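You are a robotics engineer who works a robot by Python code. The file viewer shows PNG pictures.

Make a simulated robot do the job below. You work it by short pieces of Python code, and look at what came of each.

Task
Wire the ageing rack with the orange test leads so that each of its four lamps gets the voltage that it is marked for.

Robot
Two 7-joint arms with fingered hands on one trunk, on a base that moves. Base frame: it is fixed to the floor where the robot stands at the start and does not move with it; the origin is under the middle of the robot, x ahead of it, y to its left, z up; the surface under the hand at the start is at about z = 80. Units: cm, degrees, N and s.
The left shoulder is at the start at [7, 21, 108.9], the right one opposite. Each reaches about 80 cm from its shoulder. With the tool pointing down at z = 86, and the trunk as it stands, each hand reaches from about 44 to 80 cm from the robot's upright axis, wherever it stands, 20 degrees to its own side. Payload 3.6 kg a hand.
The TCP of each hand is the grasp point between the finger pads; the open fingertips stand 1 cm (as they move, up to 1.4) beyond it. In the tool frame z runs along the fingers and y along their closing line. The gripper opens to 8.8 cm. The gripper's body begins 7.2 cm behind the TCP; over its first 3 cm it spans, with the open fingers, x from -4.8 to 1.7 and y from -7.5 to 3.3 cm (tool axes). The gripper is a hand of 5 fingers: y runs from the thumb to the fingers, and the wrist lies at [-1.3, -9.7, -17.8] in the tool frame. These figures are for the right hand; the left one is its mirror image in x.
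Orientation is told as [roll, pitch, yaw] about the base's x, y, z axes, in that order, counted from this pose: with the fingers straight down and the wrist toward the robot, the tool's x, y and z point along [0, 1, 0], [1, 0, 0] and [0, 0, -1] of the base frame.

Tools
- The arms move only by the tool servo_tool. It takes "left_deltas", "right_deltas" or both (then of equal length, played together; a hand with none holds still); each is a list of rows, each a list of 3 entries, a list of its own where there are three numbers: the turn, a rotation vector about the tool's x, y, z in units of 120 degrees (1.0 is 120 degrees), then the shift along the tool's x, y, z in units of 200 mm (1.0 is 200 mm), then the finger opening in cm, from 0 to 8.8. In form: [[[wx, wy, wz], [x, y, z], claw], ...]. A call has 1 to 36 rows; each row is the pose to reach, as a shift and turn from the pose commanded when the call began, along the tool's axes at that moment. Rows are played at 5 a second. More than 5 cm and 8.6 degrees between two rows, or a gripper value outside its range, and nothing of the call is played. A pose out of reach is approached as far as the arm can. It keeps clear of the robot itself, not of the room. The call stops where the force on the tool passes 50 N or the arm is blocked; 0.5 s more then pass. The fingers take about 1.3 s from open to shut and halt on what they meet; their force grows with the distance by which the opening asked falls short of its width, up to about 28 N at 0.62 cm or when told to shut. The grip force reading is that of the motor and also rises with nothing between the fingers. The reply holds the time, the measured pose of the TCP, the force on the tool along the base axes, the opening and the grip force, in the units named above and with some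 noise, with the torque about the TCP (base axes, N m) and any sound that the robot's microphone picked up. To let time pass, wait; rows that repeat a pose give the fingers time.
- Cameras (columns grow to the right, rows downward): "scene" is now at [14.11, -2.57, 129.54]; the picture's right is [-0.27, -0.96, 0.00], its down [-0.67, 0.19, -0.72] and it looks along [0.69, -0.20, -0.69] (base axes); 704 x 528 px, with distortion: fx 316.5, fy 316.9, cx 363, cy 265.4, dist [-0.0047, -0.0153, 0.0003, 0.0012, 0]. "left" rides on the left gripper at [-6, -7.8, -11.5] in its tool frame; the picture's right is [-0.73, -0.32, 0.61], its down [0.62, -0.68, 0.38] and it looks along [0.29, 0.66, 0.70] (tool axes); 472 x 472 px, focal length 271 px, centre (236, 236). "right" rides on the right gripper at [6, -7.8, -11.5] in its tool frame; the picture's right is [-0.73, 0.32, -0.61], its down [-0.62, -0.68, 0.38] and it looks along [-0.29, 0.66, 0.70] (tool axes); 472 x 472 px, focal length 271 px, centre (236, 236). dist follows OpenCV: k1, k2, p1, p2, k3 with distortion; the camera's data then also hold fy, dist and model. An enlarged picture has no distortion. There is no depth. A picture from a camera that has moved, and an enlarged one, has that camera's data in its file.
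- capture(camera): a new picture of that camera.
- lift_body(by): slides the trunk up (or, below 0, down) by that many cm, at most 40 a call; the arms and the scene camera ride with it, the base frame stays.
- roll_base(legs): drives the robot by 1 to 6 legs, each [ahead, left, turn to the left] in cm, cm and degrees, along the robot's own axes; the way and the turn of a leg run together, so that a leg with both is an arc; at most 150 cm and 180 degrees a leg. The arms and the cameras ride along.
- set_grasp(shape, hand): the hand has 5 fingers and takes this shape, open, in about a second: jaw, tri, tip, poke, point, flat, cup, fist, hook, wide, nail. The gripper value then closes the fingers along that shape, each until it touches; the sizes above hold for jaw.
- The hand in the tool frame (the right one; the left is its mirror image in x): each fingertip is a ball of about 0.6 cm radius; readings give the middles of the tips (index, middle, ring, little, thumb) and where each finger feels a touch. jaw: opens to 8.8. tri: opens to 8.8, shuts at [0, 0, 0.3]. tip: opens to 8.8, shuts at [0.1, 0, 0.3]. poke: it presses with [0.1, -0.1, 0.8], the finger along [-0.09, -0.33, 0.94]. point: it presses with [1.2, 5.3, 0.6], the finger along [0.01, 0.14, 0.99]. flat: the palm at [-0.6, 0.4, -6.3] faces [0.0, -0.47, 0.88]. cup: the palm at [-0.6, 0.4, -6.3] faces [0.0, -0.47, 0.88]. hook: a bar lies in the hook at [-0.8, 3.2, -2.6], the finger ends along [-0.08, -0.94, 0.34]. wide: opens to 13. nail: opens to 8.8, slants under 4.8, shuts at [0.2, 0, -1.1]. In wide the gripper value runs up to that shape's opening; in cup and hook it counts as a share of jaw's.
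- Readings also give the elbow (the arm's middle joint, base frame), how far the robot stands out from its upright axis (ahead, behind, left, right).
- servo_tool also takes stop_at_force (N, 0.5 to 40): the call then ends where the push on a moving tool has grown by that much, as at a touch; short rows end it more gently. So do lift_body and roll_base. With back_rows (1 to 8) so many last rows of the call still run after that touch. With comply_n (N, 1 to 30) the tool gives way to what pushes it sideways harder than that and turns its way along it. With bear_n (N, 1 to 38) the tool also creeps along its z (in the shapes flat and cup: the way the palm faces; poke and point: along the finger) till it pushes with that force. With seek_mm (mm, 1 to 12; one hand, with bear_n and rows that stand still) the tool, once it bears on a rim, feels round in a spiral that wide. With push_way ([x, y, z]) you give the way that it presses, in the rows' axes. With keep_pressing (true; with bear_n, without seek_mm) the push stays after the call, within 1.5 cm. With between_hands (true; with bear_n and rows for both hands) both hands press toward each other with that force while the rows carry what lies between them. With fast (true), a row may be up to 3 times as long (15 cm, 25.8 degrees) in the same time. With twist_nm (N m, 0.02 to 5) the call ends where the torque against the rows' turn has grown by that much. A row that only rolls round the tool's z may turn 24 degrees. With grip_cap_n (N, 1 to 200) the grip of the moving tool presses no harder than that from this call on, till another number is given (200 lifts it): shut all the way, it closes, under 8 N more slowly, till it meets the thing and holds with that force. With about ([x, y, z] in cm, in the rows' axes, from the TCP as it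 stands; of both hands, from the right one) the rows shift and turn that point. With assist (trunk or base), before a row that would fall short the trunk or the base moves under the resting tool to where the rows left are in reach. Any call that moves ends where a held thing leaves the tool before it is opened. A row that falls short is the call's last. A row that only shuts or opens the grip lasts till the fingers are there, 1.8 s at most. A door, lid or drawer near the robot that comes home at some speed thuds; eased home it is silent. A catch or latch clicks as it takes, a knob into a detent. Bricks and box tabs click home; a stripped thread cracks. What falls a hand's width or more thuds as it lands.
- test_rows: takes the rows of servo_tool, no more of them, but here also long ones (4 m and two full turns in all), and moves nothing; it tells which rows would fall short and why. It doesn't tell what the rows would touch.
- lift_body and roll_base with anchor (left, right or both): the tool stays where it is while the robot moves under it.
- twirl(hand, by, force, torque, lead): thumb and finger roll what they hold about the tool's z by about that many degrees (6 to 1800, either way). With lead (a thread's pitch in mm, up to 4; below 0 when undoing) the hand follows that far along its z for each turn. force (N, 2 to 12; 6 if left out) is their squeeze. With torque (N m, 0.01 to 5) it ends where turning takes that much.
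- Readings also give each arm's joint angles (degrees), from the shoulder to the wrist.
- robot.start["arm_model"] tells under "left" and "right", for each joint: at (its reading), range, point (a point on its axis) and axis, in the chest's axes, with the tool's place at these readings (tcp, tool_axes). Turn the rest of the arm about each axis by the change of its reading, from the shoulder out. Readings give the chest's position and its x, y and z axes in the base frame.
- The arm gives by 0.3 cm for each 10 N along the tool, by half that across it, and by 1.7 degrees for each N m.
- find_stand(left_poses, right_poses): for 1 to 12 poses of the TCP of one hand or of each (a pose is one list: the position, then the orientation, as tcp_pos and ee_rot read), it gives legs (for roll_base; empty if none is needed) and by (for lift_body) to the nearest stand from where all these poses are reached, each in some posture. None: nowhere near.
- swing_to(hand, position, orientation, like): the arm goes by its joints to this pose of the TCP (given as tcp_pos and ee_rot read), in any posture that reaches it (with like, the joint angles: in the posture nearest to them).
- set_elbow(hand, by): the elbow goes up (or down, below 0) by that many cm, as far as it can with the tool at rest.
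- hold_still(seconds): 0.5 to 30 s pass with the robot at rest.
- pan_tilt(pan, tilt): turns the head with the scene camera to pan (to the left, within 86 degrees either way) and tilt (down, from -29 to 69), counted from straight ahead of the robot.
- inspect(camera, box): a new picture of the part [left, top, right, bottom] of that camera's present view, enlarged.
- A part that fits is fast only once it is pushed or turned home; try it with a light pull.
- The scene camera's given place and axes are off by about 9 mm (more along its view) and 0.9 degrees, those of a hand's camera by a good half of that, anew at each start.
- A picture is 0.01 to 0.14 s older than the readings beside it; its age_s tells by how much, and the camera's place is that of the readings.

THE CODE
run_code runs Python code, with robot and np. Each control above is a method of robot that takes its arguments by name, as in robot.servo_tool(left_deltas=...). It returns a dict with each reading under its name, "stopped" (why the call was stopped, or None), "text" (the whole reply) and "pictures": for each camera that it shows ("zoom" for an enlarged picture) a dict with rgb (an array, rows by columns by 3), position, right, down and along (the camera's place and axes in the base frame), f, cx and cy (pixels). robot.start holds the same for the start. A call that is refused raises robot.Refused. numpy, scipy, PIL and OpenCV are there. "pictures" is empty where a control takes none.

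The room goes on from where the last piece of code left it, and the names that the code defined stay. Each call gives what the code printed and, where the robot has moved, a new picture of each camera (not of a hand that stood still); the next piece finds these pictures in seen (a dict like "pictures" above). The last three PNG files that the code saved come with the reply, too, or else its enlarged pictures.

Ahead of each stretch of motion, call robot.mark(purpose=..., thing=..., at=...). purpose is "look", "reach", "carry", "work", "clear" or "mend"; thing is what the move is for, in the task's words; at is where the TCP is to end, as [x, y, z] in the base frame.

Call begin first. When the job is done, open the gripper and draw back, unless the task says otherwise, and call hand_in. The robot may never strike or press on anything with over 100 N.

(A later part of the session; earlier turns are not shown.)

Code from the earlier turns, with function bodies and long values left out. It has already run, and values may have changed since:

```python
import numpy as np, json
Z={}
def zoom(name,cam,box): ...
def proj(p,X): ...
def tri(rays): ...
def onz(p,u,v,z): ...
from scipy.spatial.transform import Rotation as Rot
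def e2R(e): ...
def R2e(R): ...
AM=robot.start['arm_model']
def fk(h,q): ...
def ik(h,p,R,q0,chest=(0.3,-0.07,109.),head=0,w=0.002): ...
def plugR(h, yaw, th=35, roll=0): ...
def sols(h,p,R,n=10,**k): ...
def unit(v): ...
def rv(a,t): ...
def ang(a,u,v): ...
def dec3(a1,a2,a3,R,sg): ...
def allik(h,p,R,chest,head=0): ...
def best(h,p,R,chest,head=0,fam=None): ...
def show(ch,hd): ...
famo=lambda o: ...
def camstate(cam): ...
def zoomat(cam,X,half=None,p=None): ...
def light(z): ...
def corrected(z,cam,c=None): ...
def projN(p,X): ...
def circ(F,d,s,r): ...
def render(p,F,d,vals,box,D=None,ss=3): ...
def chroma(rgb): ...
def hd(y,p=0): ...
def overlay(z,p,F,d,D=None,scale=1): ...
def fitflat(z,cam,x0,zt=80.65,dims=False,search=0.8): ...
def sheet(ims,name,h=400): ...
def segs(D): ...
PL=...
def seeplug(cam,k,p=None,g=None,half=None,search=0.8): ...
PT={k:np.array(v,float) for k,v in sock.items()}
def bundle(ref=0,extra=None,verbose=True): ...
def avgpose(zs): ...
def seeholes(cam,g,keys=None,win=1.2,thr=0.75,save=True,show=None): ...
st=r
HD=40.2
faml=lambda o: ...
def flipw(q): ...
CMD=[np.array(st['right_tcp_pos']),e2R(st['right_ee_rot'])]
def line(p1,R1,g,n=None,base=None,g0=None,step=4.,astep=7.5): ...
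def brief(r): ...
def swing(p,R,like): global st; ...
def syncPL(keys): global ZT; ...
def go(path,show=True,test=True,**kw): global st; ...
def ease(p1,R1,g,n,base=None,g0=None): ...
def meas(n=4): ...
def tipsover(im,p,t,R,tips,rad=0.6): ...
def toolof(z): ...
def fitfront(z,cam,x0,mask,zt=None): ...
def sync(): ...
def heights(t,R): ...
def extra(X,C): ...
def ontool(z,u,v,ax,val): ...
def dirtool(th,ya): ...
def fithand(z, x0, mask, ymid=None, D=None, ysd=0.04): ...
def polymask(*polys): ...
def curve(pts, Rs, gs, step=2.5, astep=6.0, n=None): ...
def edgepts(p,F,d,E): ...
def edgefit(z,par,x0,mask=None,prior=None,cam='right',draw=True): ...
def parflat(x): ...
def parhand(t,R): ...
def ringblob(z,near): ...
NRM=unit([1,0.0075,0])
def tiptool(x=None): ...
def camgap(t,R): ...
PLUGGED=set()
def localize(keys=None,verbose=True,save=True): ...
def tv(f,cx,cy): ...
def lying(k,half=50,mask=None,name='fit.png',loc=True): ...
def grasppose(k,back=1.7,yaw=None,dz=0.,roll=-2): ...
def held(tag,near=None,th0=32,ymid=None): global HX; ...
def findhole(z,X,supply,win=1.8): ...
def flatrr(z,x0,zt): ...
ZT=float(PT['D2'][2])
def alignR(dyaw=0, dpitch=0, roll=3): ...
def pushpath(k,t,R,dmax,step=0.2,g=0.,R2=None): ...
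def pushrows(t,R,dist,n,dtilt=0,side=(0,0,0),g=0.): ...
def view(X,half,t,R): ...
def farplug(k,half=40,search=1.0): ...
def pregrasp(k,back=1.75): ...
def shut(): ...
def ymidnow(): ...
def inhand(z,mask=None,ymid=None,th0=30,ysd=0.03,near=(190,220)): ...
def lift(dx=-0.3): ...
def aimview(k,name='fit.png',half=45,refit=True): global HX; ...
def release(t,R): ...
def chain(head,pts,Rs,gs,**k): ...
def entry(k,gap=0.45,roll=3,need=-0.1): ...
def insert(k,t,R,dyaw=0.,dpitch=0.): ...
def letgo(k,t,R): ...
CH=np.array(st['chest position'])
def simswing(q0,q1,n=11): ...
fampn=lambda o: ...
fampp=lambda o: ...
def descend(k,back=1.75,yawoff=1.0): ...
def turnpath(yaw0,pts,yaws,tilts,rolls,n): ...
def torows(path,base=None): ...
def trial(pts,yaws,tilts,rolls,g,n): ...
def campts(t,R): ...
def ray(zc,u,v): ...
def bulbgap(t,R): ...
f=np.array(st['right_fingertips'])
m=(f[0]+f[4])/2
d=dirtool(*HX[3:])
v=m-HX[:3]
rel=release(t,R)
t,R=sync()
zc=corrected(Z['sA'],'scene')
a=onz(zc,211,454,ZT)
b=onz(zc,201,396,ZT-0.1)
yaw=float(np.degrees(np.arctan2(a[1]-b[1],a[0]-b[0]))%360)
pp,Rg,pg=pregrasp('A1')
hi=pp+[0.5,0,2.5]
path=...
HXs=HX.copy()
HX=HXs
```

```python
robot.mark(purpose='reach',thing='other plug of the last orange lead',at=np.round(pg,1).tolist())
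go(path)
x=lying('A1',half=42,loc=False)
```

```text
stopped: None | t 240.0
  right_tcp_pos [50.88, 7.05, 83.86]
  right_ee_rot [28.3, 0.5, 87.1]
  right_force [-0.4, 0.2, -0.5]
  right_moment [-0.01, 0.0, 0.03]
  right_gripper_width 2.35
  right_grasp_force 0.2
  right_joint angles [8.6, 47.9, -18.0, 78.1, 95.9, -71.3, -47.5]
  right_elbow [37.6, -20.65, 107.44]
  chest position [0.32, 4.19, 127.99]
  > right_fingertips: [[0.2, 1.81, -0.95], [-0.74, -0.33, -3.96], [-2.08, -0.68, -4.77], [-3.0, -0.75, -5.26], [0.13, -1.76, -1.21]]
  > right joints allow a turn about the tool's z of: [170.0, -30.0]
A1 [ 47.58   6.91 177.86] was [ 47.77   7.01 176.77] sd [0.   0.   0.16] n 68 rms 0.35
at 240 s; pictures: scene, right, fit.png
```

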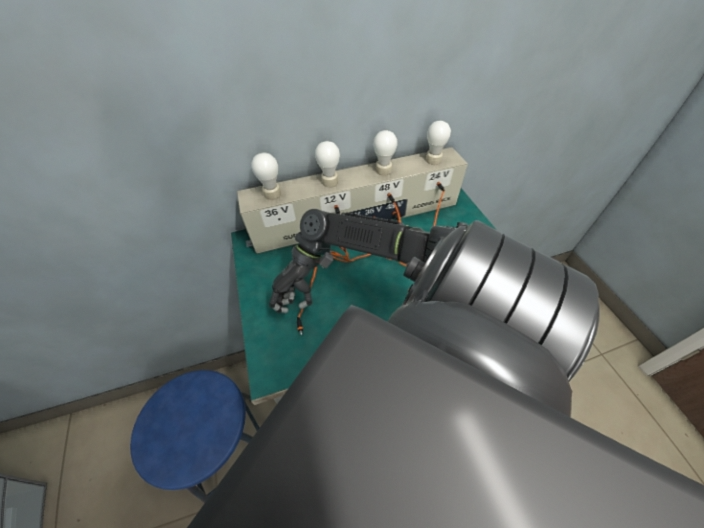

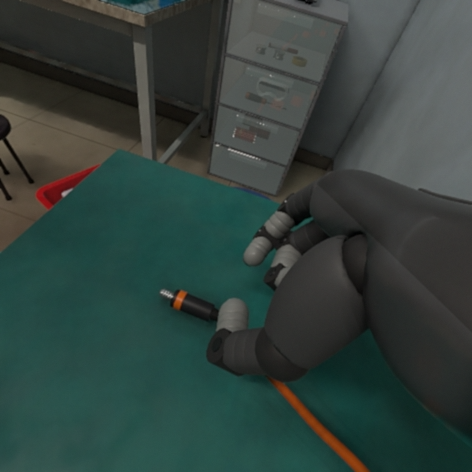

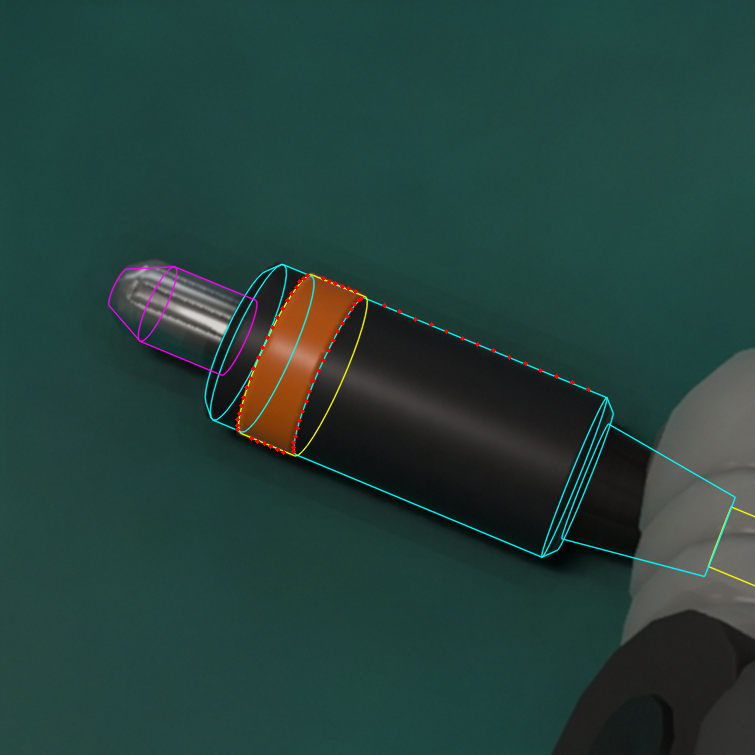

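```python
PL['A1']=list(x)
HXs=HX.copy()
for tl in (19,26):
  for ro in (0,5,10,15):
    HX=np.array([1.85,-0.28,-0.25,tl,-2.]); R1=alignR(1,1,ro); g=PT['L36']+0.9*NRM-R1@tiptool()
    P=curve([[51,7,86],[54,7,89],[58,6.5,91],[62.5,6,91.5],[67,5.6,90.7],g],[plugR('right',y,28,r) for y,r in zip([162,125,82,40,6],[0,5,10,12,ro+2])]+[R1],[2.3]*6,n=36)
    print(tl,ro,robot.test_rows(right_deltas=torows(P))['text'].split('\n')[0][:260])
HX=HXs
```

```text
19 0 right hand would fall short: row 29, 30, 31, 32, 33, 34, 35 (row 29: joint 6, 7 at its end (1 is at the shoulder); short by 0.5 cm and 6.0 degrees; another posture of the arm reaches the last pose; with assist the robot looks for a place from which the rows ar
19 5 right hand would fall short: row 29, 30, 31, 32, 33, 34, 35 (row 29: joint 6, 7 at its end (1 is at the shoulder); short by 0.3 cm and 4.0 degrees; another posture of the arm reaches the last pose; with assist the robot looks for a place from which the rows ar
19 10 right hand would fall short: row 30, 31, 32, 33, 34 (row 30: joint 6, 7 at its end (1 is at the shoulder); short by 0.6 cm and 6.0 degrees; another posture of the arm reaches the last pose; with assist the robot looks for a place from which the rows are in rea
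19 15 right hand would fall short: row 30, 31, 32, 33, 34 (row 30: joint 6, 7 at its end (1 is at the shoulder); short by 0.4 cm and 4.0 degrees; another posture of the arm reaches the last pose; with assist the robot looks for a place from which the rows are in rea
26 0 right hand would fall short: row 29, 30, 31, 32, 33, 34, 35, 36 (row 29: joint 6, 7 at its end (1 is at the shoulder); short by 0.5 cm and 7.0 degrees; another posture of the arm reaches the last pose; with assist the robot looks for a place from which the row
26 5 right hand would fall short: row 29, 30, 31, 32, 33, 34, 35, 36 (row 29: joint 6, 7 at its end (1 is at the shoulder); short by 0.4 cm and 5.0 degrees; another posture of the arm reaches the last pose; with assist the robot looks for a place from which the row
26 10 right hand would fall short: row 30, 31, 32, 33, 34, 35, 36 (row 30: joint 6, 7 at its end (1 is at the shoulder); short by 0.6 cm and 7.0 degrees; another posture of the arm reaches the last pose; with assist the robot looks for a place from which the rows ar
26 15 right hand would fall short: row 30, 31, 32, 33, 34, 35 (row 30: joint 6, 7 at its end (1 is at the shoulder); short by 0.5 cm and 4.0 degrees; another posture of the arm reaches the last pose; with assist the robot looks for a place from which the rows are in
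at 240 s; pictures: scene
```

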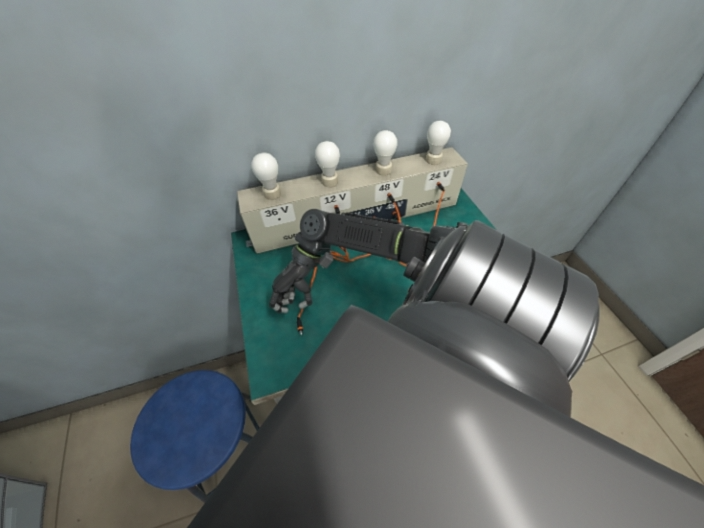

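```python
HXs=HX.copy()
def tst(pts,yaws,tilts,rolls,tl,ro,n=36):
    global HX
    HX=np.array([1.85,-0.28,-0.25,tl,-2.]); R1=alignR(1,1,ro); g=PT['L36']+0.9*NRM-R1@tiptool(); HX=HXs
    P=curve(pts+[g+[-2.5,0,0],g],[plugR('right',y,t_,r) for y,t_,r in zip(yaws,tilts,rolls)]+[R1,R1],[2.3]*(len(pts)+2),n=n)
    s=robot.test_rows(right_deltas=torows(P))['text'].split('\n')[0]
    return s[:150]
V={
 'early turn':([[51,6,86],[53,3,89],[55,1,90],[58,1,90.5],[64,3,90.5]],[160,115,65,20,2],[28]*5,[0,4,6,4,3]),
 'early neg':([[51,6,86],[53,3,89],[55,1,90],[58,1,90.5],[64,3,90.5]],[160,115,65,20,2],[28]*5,[0,-3,-8,-8,-3]),
 'big roll':([[51,7,86],[54,7,89],[58,6.5,91],[62.5,6,91.5],[67,5.6,90.7]],[162,125,82,40,6],[28,28,26,24,22],[0,5,12,22,22]),
 'late turn':([[51,7,86],[55,7,89],[60,6.5,91],[65,6,91.5],[68,5.6,90.7]],[165,130,90,50,15],[28,28,26,24,22],[0,5,12,18,18]),
}
for nm,v in V.items():
    for tl,ro in((19,3),(19,12),(25,3),(25,12)): print(nm,tl,ro,tst(*v,tl,ro))
HX=HXs
print(AM['right']['range'])
```

```text
early turn 19 3 right hand would fall short: row 28, 29, 30, 31, 32, 33, 34, 35, 36 (row 28: the arm would meet the robot's body; short by 1.3 cm and 8.0 degrees; ano
early turn 19 12 right hand would fall short: row 27, 28, 29, 30, 31, 32, 33, 34, 35, 36 (row 27: the arm would meet the robot's body; short by 0.3 cm and 3.0 degrees;
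early turn 25 3 right hand would fall short: row 27, 28, 29, 30, 31, 32, 33, 34, 35, 36 (row 27: the arm would meet the robot's body; short by 0.3 cm and 3.0 degrees;
early turn 25 12 right hand would fall short: row 27, 28, 29, 30, 31, 32, 33, 34, 35, 36 (row 27: the arm would meet the robot's body; short by 0.3 cm and 3.0 degrees;
early neg 19 3 right hand would fall short: row 28, 29, 30, 31, 32, 33, 34, 35, 36 (row 28: the arm would meet the robot's body; short by 0.5 cm and 3.0 degrees; ano
early neg 19 12 right hand would fall short: row 28, 29, 30, 31, 32, 33, 34, 35, 36 (row 28: the arm would meet the robot's body; short by 0.8 cm and 4.0 degrees; ano
early neg 25 3 right hand would fall short: row 28, 29, 30, 31, 32, 33, 34, 35, 36 (row 28: the arm would meet the robot's body; short by 0.6 cm and 3.0 degrees; ano
early neg 25 12 right hand would fall short: row 28, 29, 30, 31, 32, 33, 34, 35, 36 (row 28: the arm would meet the robot's body; short by 0.6 cm and 3.0 degrees; ano
big roll 19 3 right hand would fall short: row 32, 33 (row 32: joint 6, 7 at its end (1 is at the shoulder); short by 0.5 cm and 5.0 degrees; another posture of the
big roll 19 12 every row is in reach
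big roll 25 3 right hand would fall short: row 31, 32, 33, 34, 35, 36 (row 31: joint 6, 7 at its end (1 is at the shoulder); short by 0.2 cm and 3.0 degrees; anothe
big roll 25 12 right hand would fall short: row 33, 34, 35 (row 33: joint 6, 7 at its end (1 is at the shoulder); short by 1.0 cm and 5.0 degrees; another posture of
late turn 19 3 every row is in reach
late turn 19 12 every row is in reach
late turn 25 3 right hand would fall short: row 33, 34, 35, 36 (row 33: joint 6, 7 at its end (1 is at the shoulder); short by 0.6 cm and 7.0 degrees; another postur
late turn 25 12 right hand would fall short: row 34, 35 (row 34: joint 6, 7 at its end (1 is at the shoulder); short by 0.7 cm and 6.0 degrees; another posture of the
[[-66.0, 170.0], [-23.0, 147.0], [-147.0, 147.0], [2.0, 144.0], [-164.0, 164.0], [-81.0, 81.0], [-172.0, 172.0]]
at 240 s; pictures: scene
```

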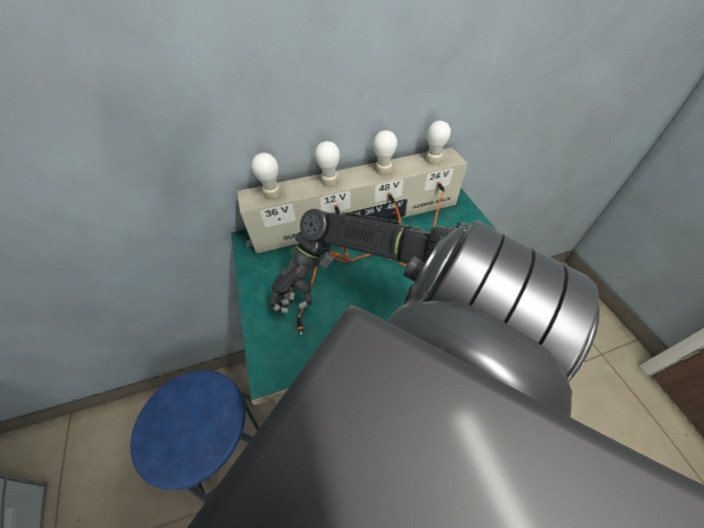

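```python
famn=lambda o:(o[:,2]<0)&(o[:,5]<0)&(o[:,4]>-20)
HXs=HX.copy()
for dz,dy,dx in((0,0,0),(10,0,0),(-10,0,0),(0,10,0),(0,0,-6),(0,0,5)):
  out=[]
  for tl in (15,19,23,27):
    row=[]
    for ro in (4,10,16):
      HX=np.array([1.85,-0.28,-0.25,tl,-2.]); R1=alignR(1,1,ro); m=[]
      for s in(-3,0.9):
        g=PT['L36']+s*NRM-R1@tiptool(); bb=best('right',g,R1,np.array(CH)+[dx,dy,dz],HD,famn); m.append(-99 if bb is None else bb[7])
      row.append(int(round(min(m))))
    out.append(row)
  print((dx,dy,dz),out)
HX=np.array([1.85,-0.28,-0.25,19,-2.]); R1=alignR(1,1,10); g=PT['L36']+0.9*NRM-R1@tiptool(); print(np.round(best('right',g,R1,CH,HD,famn)))
for yw in(-3,0,3,6):
    HX=np.array([1.85,-0.28,-0.25,23,-2.]); R1=alignR(yw,1,10); g=PT['L36']+0.9*NRM-R1@tiptool(); print(yw,np.round(best('right',g,R1,CH,HD,famn)))
HX=HXs
```

```text
(0, 0, 0) [[1, 2, 3], [-3, -2, 0], [-4, -3, -1], [-2, -2, 0]]
(0, 0, 10) [[-99, 7, 9], [4, 4, 6], [0, 2, 4], [-1, 2, 4]]
(0, 0, -10) [[1, 2, 3], [-3, -3, -2], [-7, -6, -5], [-4, -4, -3]]
(0, 10, 0) [[3, 5, 7], [-1, 2, 4], [-3, -1, 2], [-1, 1, 1]]
(-6, 0, 0) [[-99, -99, 16], [-99, 10, 10], [5, 5, 7], [1, 2, 3]]
(5, 0, 0) [[-5, -4, -4], [-4, -3, -2], [-2, -1, 1], [3, 5, 6]]
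[  81.   44. -117.   61.   72.  -75.  167.    5.   49.   -7.  123.]
-3 [  75.   44. -107.   61.   63.  -80.  172.   -0.   49.   -7.  121.]
0 [  75.   45. -108.   63.   62.  -79.  171.    1.   49.   -8.  121.]
3 [  76.   46. -108.   65.   61.  -77.  170.    2.   49.   -9.  121.]
6 [  76.   48. -109.   67.   60.  -76.  168.    4.   49.   -9.  122.]
at 240 s; pictures: none, as the robot has not moved
```

```python
HXs=HX.copy()
for dz in (6,8,10):
  out=[]
  for tl in (15,17,19,21,23):
    row=[]
    for ro in (8,12,16):
      HX=np.array([1.85,-0.28,-0.25,tl,-2.]); R1=alignR(1,1,ro); m=[]
      for s in(-2,0.9):
        g=PT['L36']+s*NRM-R1@tiptool(); bb=best('right',g,R1,np.array(CH)+[0,0,dz],HD,famn); m.append(-99 if bb is None else bb[7])
      row.append(int(round(min(m))))
    out.append(row)
  print(dz,out)
HX=HXs
TILT=24
PL['A1']=[x[0]+0.1,x[1]+0.15,x[2]]
t,R=descend('A1',back=1.7)
x=lying('A1',half=45,loc=False)
print(st['right_fingertips'], R.T@(np.r_[x[:2],ZT]-t)); heights(t,R)
```

```text
6 [[6, 6, 8], [4, 5, 6], [2, 3, 4], [1, 2, 3], [-1, 0, 2]]
8 [[8, 8, 9], [6, 6, 7], [4, 5, 6], [2, 4, 4], [1, 2, 3]]
10 [[10, 10, 11], [7, 8, 9], [6, 7, 8], [4, 5, 6], [3, 4, 5]]
down: touch [ 0.06 -0.2  -0.1 ] [-0.2, 0.2, 2.4] [[-0.09, 1.29, -0.43], None, None, None, [-0.11, -1.2, -0.51]]
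A1 [ 47.71   6.87 177.84] was [ 47.68   7.06 177.86] sd [0.   0.   0.14] n 81 rms 0.73
[[0.24, 1.61, -0.99], [-0.74, -0.33, -3.96], [-2.08, -0.68, -4.77], [-3.0, -0.75, -5.26], [0.27, -1.74, -1.14]] [ 1.81 -0.08 -0.39]
tips [49.41  8.53 80.57] [49.39  5.18 80.76]
touch [49.48  8.2  79.93]
touch [49.49  5.71 80.02]
at 243 s; pictures: scene, right, fit.png
```

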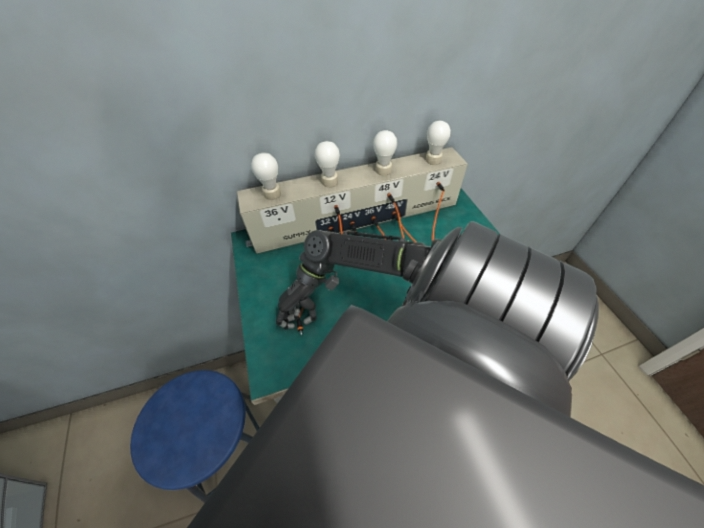

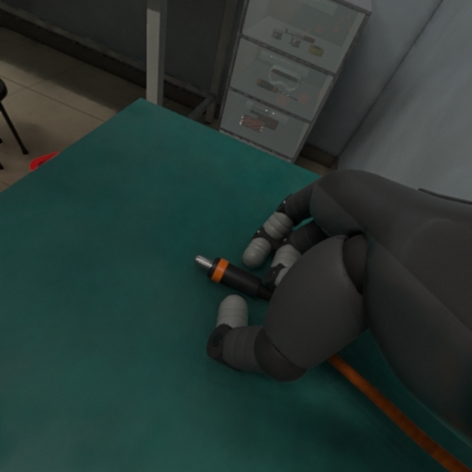

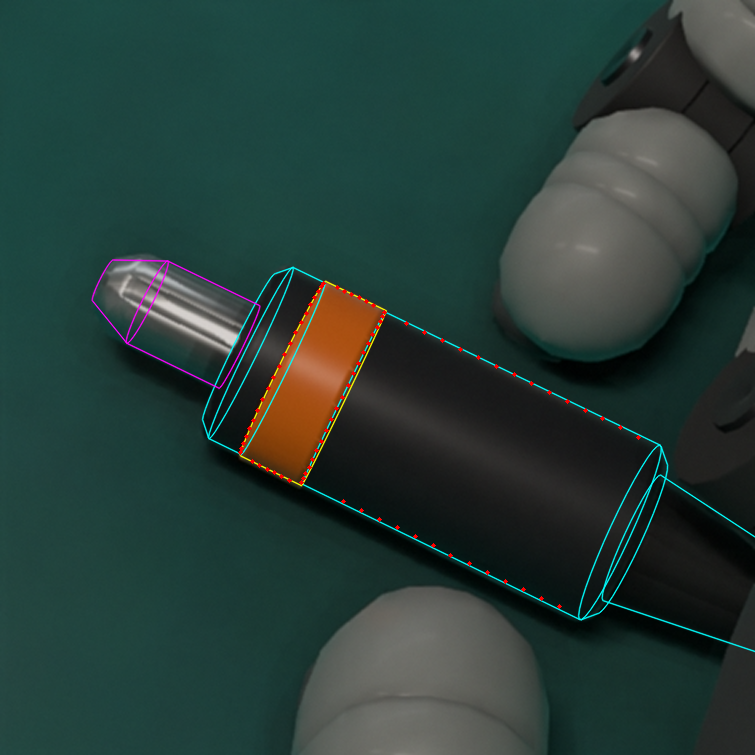

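```python
PL['A1']=list(x)
shut()
im=held('h0',ymid=ymidnow(),th0=TILT); print(HX); sheet([im],'held.png',755)
```

```text
stopped: None | t 245.1
  right_tcp_pos [49.09, 6.87, 79.58]
  right_ee_rot [23.8, 0.7, 89.2]
  right_force [-0.1, 1.0, 2.0]
  right_moment [0.0, -0.02, 0.06]
  right_gripper_width 0.89
  right_grasp_force 4.9
  right_joint angles [5.3, 45.2, -19.4, 77.4, 91.8, -65.9, -53.0]
  right_elbow [36.36, -20.45, 105.89]
  chest position [0.26, 4.17, 127.98]
  > right_mean force: [0.01, 0.18, 3.06]
  > right_fingertips: [[0.28, 0.86, -1.17], [-0.75, -0.31, -4.24], [-2.11, -0.64, -4.73], [-3.08, -0.75, -5.36], [0.17, -1.38, -1.21]]
  > right_touch: [[0.12, 0.71, -0.85], -, -, -, [0.18, -0.84, -1.22]]
  > right joints allow a turn about the tool's z of: [90.0, -30.0]
tips [49.1   7.88 80.77] [49.18  5.64 80.79]
touch [49.12  7.72 80.42]
touch [49.19  6.18 80.8 ]
F [ 1.75 -0.23 -0.29] tilt,yaw [23.86 -2.35] scale 0.995 n 63 rms 0.91 ymid -0.17
   pinch at s=-1.76, tips above axis by 0.21, side -0.10
[ 1.75 -0.23 -0.29 23.86 -2.35]
at 245 s; pictures: scene, right, held.png
```

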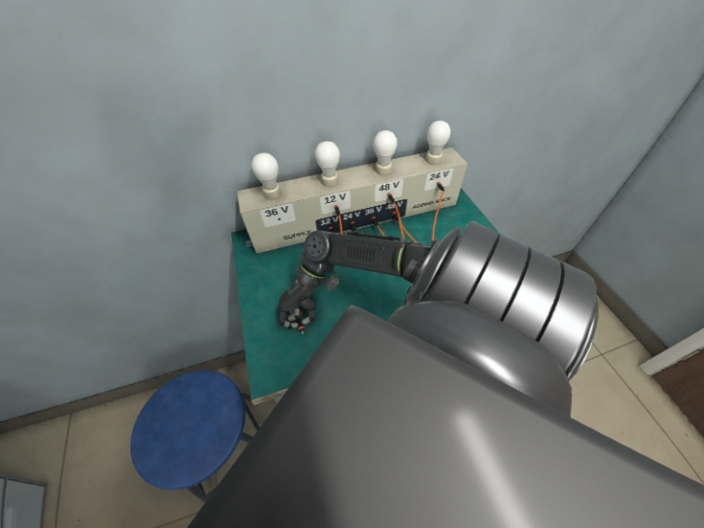

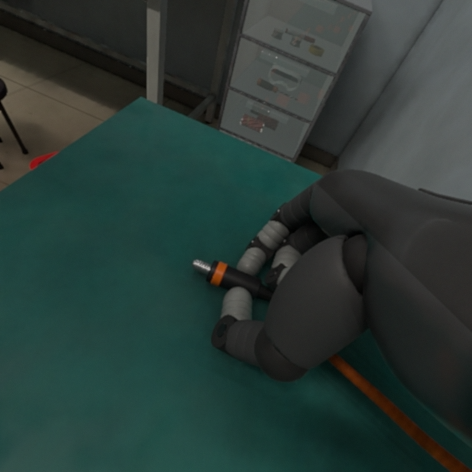

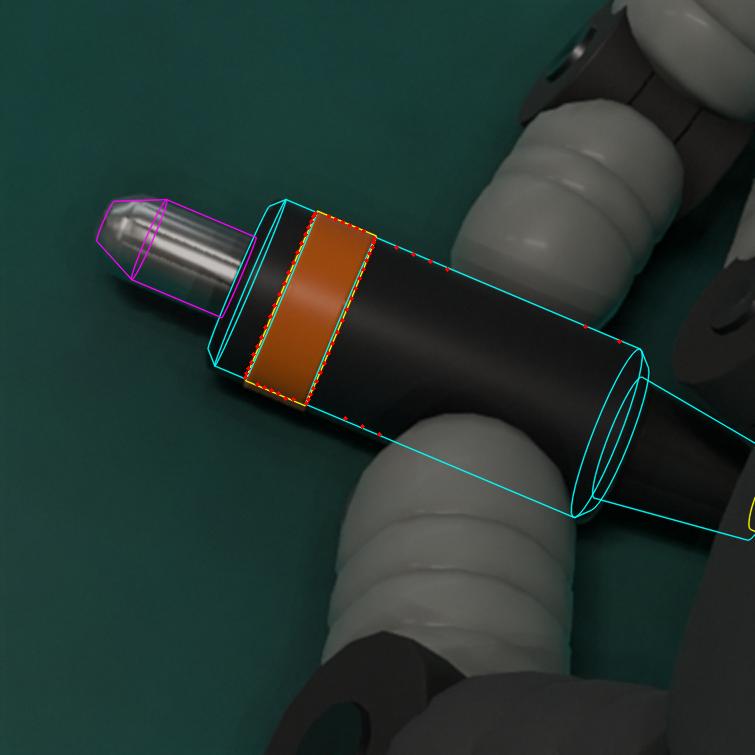

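```python
R1=alignR(1,1,10); goal=PT['L36']-0.45*NRM-R1@tiptool()
robot.mark(purpose='carry',thing='other plug of the last orange lead to the 36 V lamp socket',at=np.round(goal,1).tolist())
lift(-0.35)
im=held('h1',ymid=ymidnow(),th0=TILT); print(HX)
if st['right_gripper_width']>0.42 and HX[3]>18:
    st=robot.lift_body(by=8); brief(st)
    t,R=sync(); im=held('h1',ymid=ymidnow(),th0=HX[3]); print(HX,t)
sheet([im],'held.png',755)
```

```text
stopped: None | t 246.6
  right_tcp_pos [50.1, 6.92, 82.19]
  right_ee_rot [23.8, 0.7, 89.2]
  right_force [0.6, -0.5, -0.1]
  right_moment [0.0, 0.02, -0.04]
  right_gripper_width 0.54
  right_grasp_force 8.6
  right_joint angles [5.8, 47.5, -18.3, 80.7, 92.5, -67.6, -49.8]
  right_elbow [36.83, -20.92, 107.16]
  chest position [0.3, 4.15, 127.99]
  > right_fingertips: [[0.34, 0.76, -1.09], [-0.69, -0.2, -4.93], [-2.1, -0.35, -5.43], [-3.09, -0.49, -5.89], [0.28, -1.25, -1.16]]
  > right_touch: [[0.3, 0.32, -1.05], -, -, -, [0.21, -0.82, -1.18]]
  > right joints allow a turn about the tool's z of: [90.0, -30.0]
F [ 1.82 -0.29 -0.34] tilt,yaw [22.59 -0.75] scale 0.989 n 63 rms 0.65 ymid -0.29
   pinch at s=-1.70, tips above axis by 0.14, side 0.03
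[ 1.82 -0.29 -0.34 22.59 -0.75]
stopped: None | t 248.2
  right_tcp_pos [50.13, 6.84, 90.01]
  right_ee_rot [23.8, 0.7, 89.2]
  right_force [0.5, 0.4, -0.1]
  right_moment [-0.01, -0.02, -0.05]
  right_gripper_width 0.54
  right_grasp_force 9.0
  right_joint angles [5.9, 47.4, -18.3, 80.5, 92.5, -67.7, -49.9]
  right_elbow [37.0, -21.0, 114.96]
  chest position [0.31, 4.24, 135.83]
  > right_fingertips: [[0.34, 0.76, -1.09], [-0.69, -0.2, -4.93], [-2.1, -0.35, -5.43], [-3.09, -0.49, -5.89], [0.28, -1.25, -1.16]]
  > right_touch: [[0.29, 0.32, -1.13], -, -, -, [0.22, -0.87, -1.15]]
F [ 1.83 -0.32 -0.36] tilt,yaw [22.62 -0.65] scale 0.995 n 64 rms 0.38 ymid -0.31
   pinch at s=-1.70, tips above axis by 0.12, side 0.05
[ 1.83 -0.32 -0.36 22.62 -0.65] [49.91  6.96 90.11]
at 248 s; pictures: scene, right, left, held.png
```

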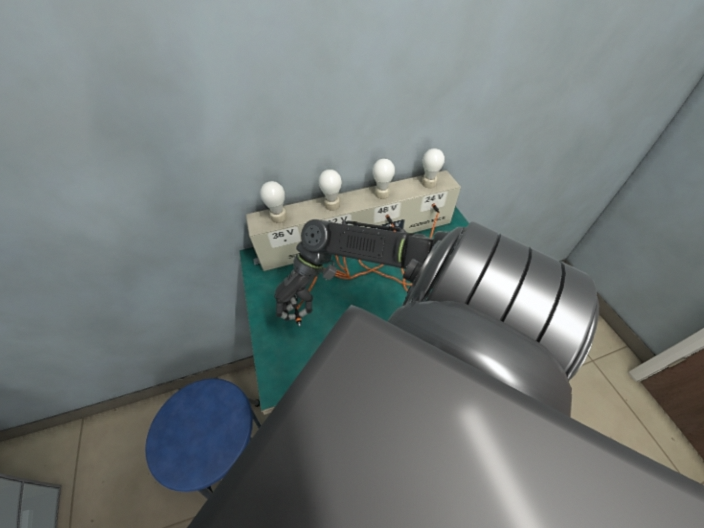

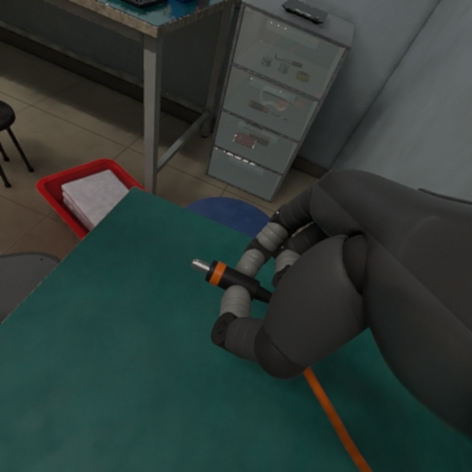

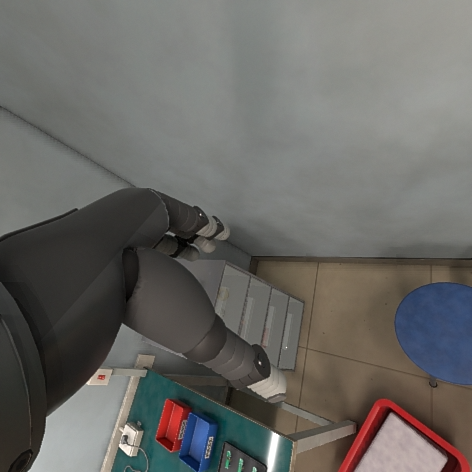

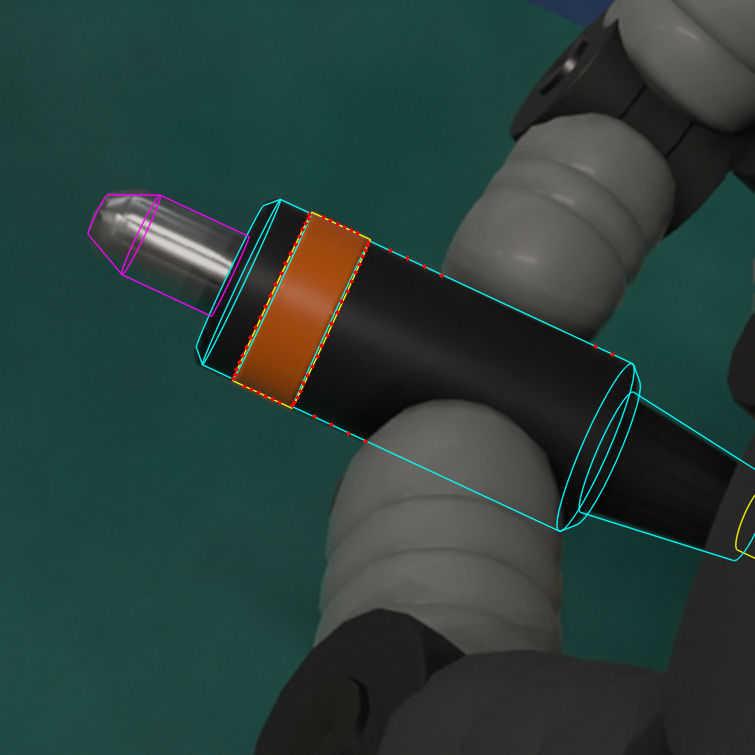

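```python
CH=np.array(st['chest position']) if 'chest position' in st else np.array(CH)+[0,0,7.85]
def mk(ro,n=30):
    R1=alignR(1,1,ro); goal=PT['L36']-0.5*NRM-R1@tiptool()
    P=curve([[53.5,6.5,90.3],[58,5.5,90.5],[62.5,5,90.5],[65.8,5.2,90.3],goal+[-3,0,0.3]],[plugR('right',y,t_,r) for y,t_,r in zip([140,100,58,22],[24,24,23,22],[3,8,14,16])]+[Rot.from_euler('z',3,degrees=True).as_matrix()@R1],[0.]*5,n=n)
    return P,goal,R1
for ro in (8,11,14):
    P,goal,R1=mk(ro); a=[CMD]+P
    print(ro,'%.1f'%max(np.degrees(Rot.from_matrix(a[i][1].T@a[i+1][1]).magnitude()) for i in range(len(P))),'bulb %.1f'%bulbgap(goal+1.9*NRM,R1),robot.test_rows(right_deltas=torows(P+[(goal+[-2,0,0.2],R1,0.),(goal+[-1,0,0.1],R1,0.),(goal,R1,0.),(goal+NRM,R1,0.),(goal+2*NRM,R1,0.)]))['text'].split('\n')[0][:200])
```

```text
8 7.1 bulb 3.2 every row is in reach
11 7.1 bulb 2.7 every row is in reach
14 7.0 bulb 2.1 every row is in reach
at 248 s; pictures: scene
```

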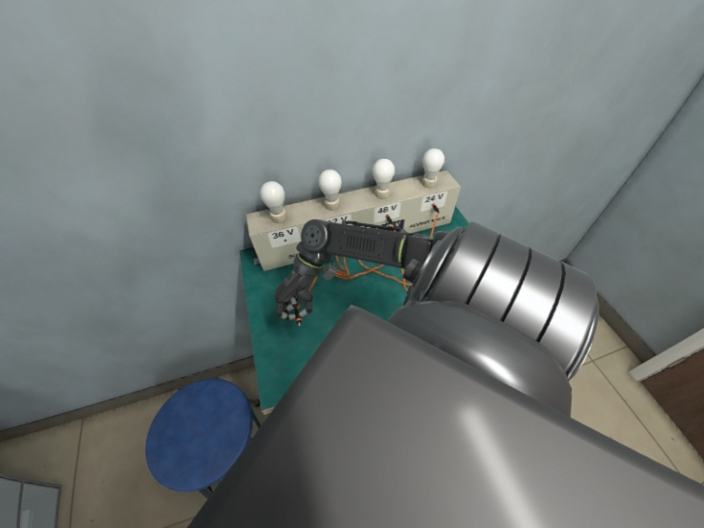

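```python
P,goal,R1=mk(11)
go(P)
t,R=aimview('L36')
f=np.array(st['right_fingertips']); m=(f[0]+f[4])/2; d=dirtool(*HX[3:]); v=m-HX[:3]; print('pinch s %.2f above %.2f'%(v@d,(v-(v@d)*d)@np.cross([0,1,0],d)),R2e(R))
```

```text
stopped: None | t 254.8
  right_tcp_pos [68.65, 5.13, 89.77]
  right_ee_rot [23.5, 10.9, -86.4]
  right_force [-0.1, -0.5, -0.5]
  right_moment [-0.04, 0.02, -0.03]
  right_gripper_width 0.48
  right_grasp_force 8.6
  right_joint angles [24.8, 4.0, 19.0, 66.7, -36.5, -81.3, 119.6]
  right_elbow [32.58, 0.23, 109.74]
  chest position [0.29, 4.31, 136.15]
  > right_fingertips: [[0.27, 0.73, -1.0], [-0.62, -0.12, -5.03], [-2.15, -0.36, -5.54], [-3.11, -0.51, -5.99], [0.32, -1.09, -1.2]]
  > right_touch: [[0.11, 0.46, -0.89], -, -, -, [0.31, -0.67, -1.03]]
  > right joints allow a turn about the tool's z of: [110.0, -360.0]
localize ['L36'] [-0.01  0.08 -0.03 -0.    0.01  0.02] res 0.3
F [ 1.88 -0.16 -0.26] tilt,yaw [16.52  0.82] scale 1.005 n 64 rms 0.47 ymid -0.17
tip-hole [-3.32 -0.23  0.21] F-hole [-4.23 -0.25  0.1 ] plug yaw,pitch [1.59 6.7 ] camgap 3.81
pinch s -1.76 above 0.36 [ 23.51  11.01 -86.26]
at 255 s; pictures: scene, right, fit.png
```

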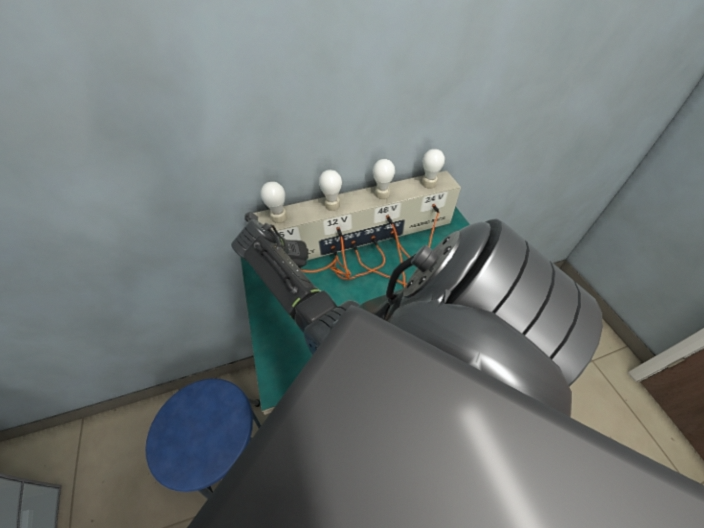

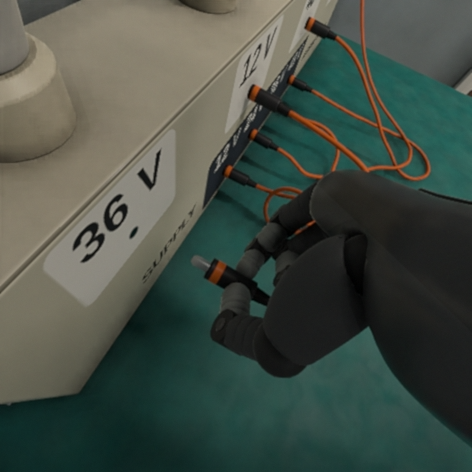

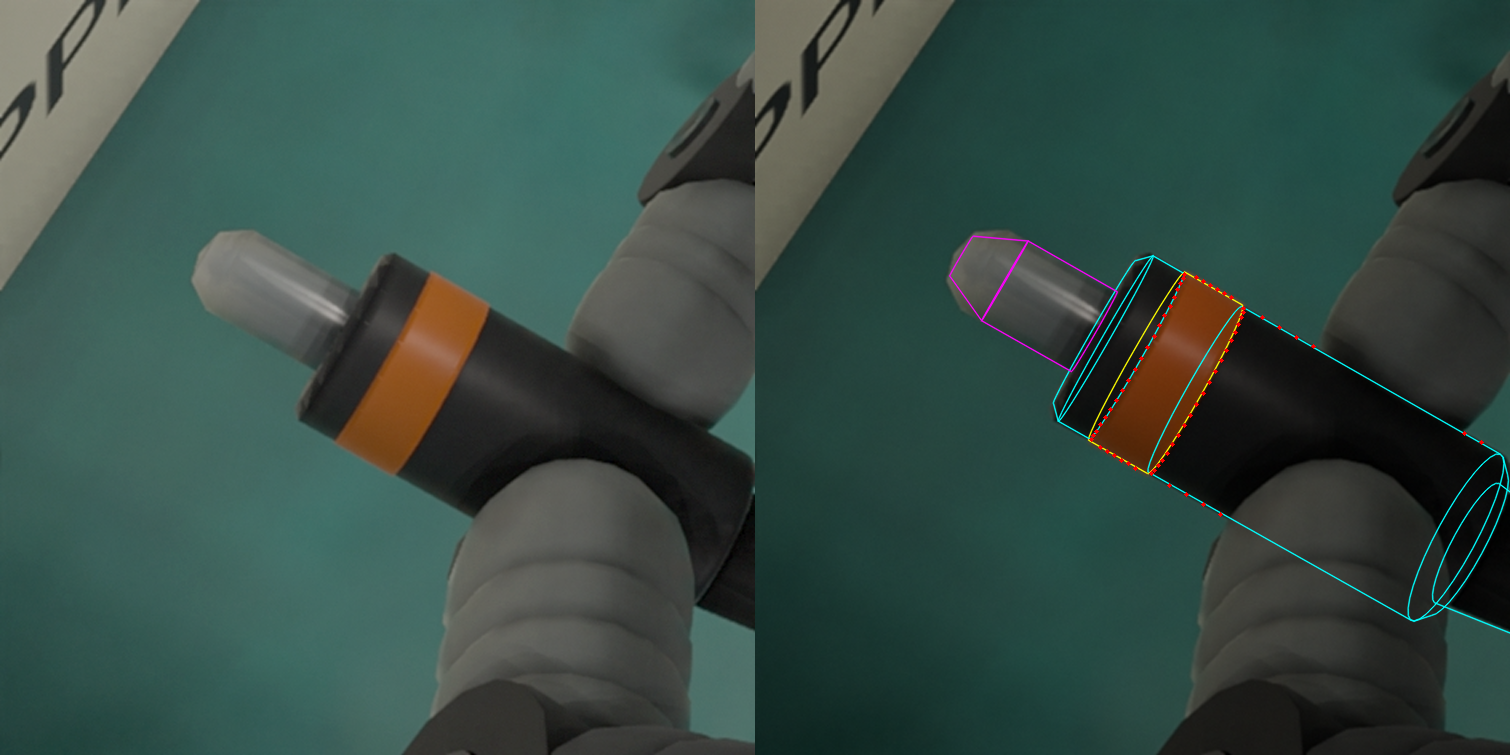

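```python
ok=None
for ro in (8,5,11,2):
    R1=alignR(0.5,2.5,ro); goal=PT['L36']-0.55*NRM-R1@tiptool()
    P=ease(goal,R1,0,6); s=robot.test_rows(right_deltas=torows(P+[(goal+d*NRM,R1,0.) for d in(0.7,1.4,2.1)]))['text'].split('\n')[0]
    print(ro,np.round(R2e(R1),1),'bulb %.1f'%bulbgap(goal+1.9*NRM,R1),s[:200])
    if ok is None and s.startswith('every row'): ok=(P,goal,R1)
if ok:
    P,goal,R1=ok; go(P)
    t,R=aimview('L36')
```

```text
8 [ 19.2   7.9 -87.9] bulb 3.1 every row is in reach
5 [ 19.1   4.9 -88. ] bulb 3.7 every row is in reach
11 [ 19.2  10.9 -87.8] bulb 2.5 every row is in reach
2 [ 19.    1.9 -88.2] bulb 4.3 every row is in reach
stopped: None | t 256.4
  right_tcp_pos [71.3, 5.23, 89.73]
  right_ee_rot [19.1, 7.9, -87.6]
  right_force [0.2, -0.5, 0.9]
  right_moment [0.02, 0.0, 0.02]
  right_gripper_width 0.48
  right_grasp_force 9.0
  right_joint angles [34.7, 6.7, 19.8, 50.6, -39.8, -80.6, 120.2]
  right_elbow [36.66, 1.98, 112.57]
  chest position [0.31, 4.33, 136.11]
  > right_fingertips: [[0.27, 0.73, -1.0], [-0.62, -0.12, -5.03], [-2.15, -0.36, -5.54], [-3.11, -0.51, -5.99], [0.32, -1.09, -1.2]]
  > right_touch: [[0.17, 0.41, -0.69], -, -, -, [0.31, -0.74, -1.03]]
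  > right joints allow a turn about the tool's z of: [30.0, -210.0]
localize ['L36'] [-0.02  0.04 -0.02 -0.    0.    0.01] res 0.2
F [ 1.89 -0.2  -0.29] tilt,yaw [16.91  0.69] scale 1.003 n 64 rms 0.41 ymid -0.21
tip-hole [-0.65  0.11  0.14] F-hole [-1.57  0.09  0.1 ] plug yaw,pitch [1.45 2.18] camgap 0.11
at 256 s; pictures: scene, right, fit.png
```

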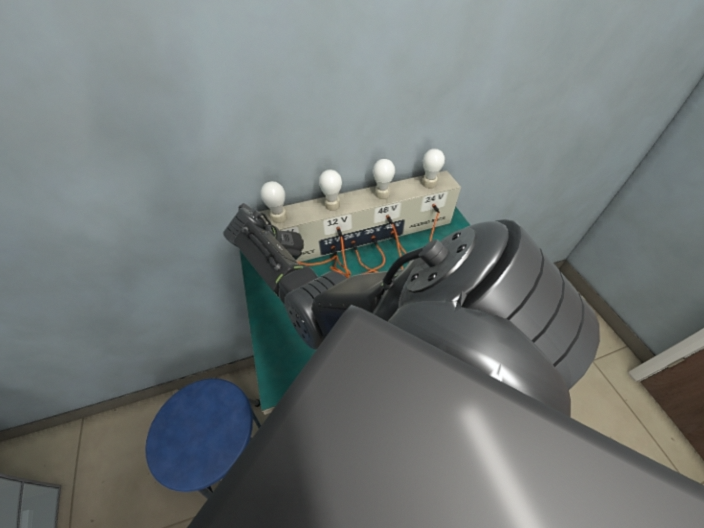

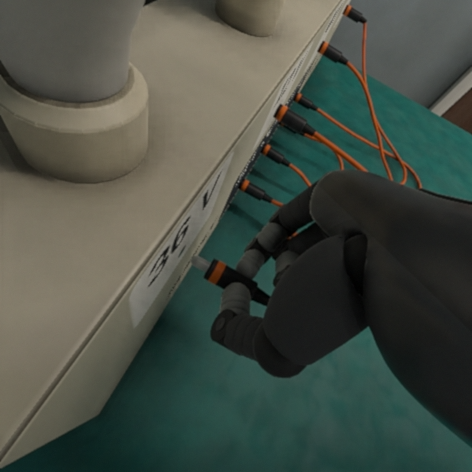

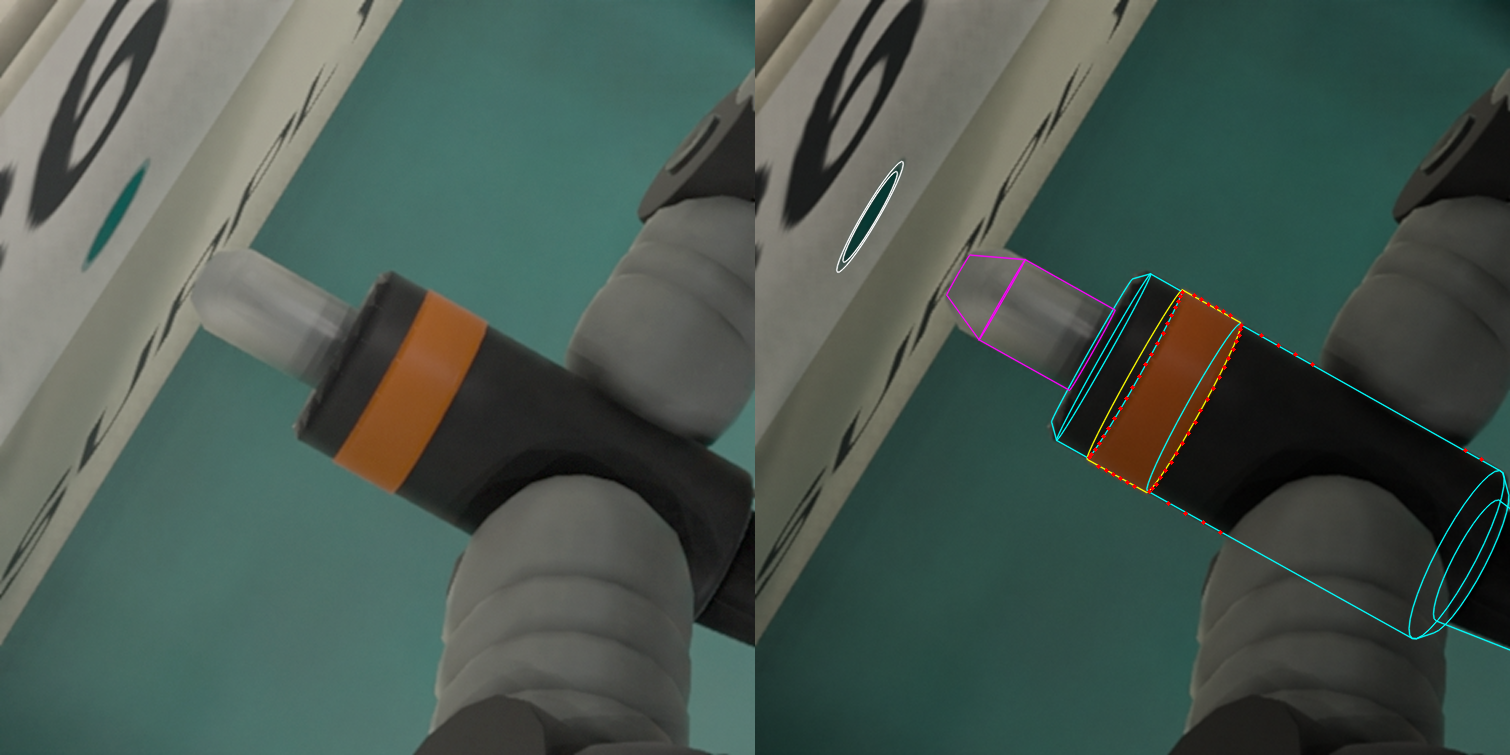

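```python
t,R=insert('L36',t,R,dyaw=-0.5,dpitch=-0.5)
```

```text
mouth: stopped in row 5 (right hand): the force on the tool changed by as much as was asked; the commanded pose now lies on the row's line, as far along as the tool got [1.3, -0.4, -0.2] 16.7
localize [] [0. 0. 0. 0. 0. 0.] res None
F [ 1.76 -0.14 -0.33] tilt,yaw [15.45  0.43] scale 1.005 n 63 rms 0.46 ymid -0.14
tip-hole [ 0.2  -0.12 -0.11] F-hole [-0.72 -0.14 -0.16] plug yaw,pitch [0.78 2.97] camgap -1.15
push: rest 0.72, extra tilt 0.0 [-0.    0.01  0.09]
stopped: None | t 260.2
  right_tcp_pos [73.17, 5.32, 89.56]
  right_ee_rot [18.5, 8.1, -88.5]
  right_force [-9.0, -2.7, 0.2]
  right_moment [0.03, -0.08, -0.05]
  right_gripper_width 0.55
  right_grasp_force 20.2
  right_joint angles [41.8, 9.6, 19.6, 37.4, -40.2, -76.7, 123.4]
  right_elbow [39.88, 2.3, 115.3]
  chest position [0.12, 4.24, 136.0]
  > right_fingertips: [[0.27, 0.73, -1.0], [-0.72, -0.18, -4.89], [-2.15, -0.36, -5.54], [-3.11, -0.51, -5.99], [0.16, -0.99, -1.16]]
  > right_touch: [[0.23, 0.37, -0.86], -, -, -, [0.07, -0.67, -0.91]]
  > right joints allow a turn about the tool's z of: [10.0, -130.0]
  > heard: snap
localize [] [0. 0. 0. 0. 0. 0.] res None
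F [ 1.61 -0.13 -0.45] tilt,yaw [16.3   2.24] scale 1.002 n 63 rms 0.37 ymid -0.19
tip-hole [ 1.05 -0.02 -0.02] F-hole [ 0.13 -0.01 -0.05] plug yaw,pitch [-0.96  1.88] camgap -2.18
at 260 s; pictures: scene, right, mouth.png, fit.png
```

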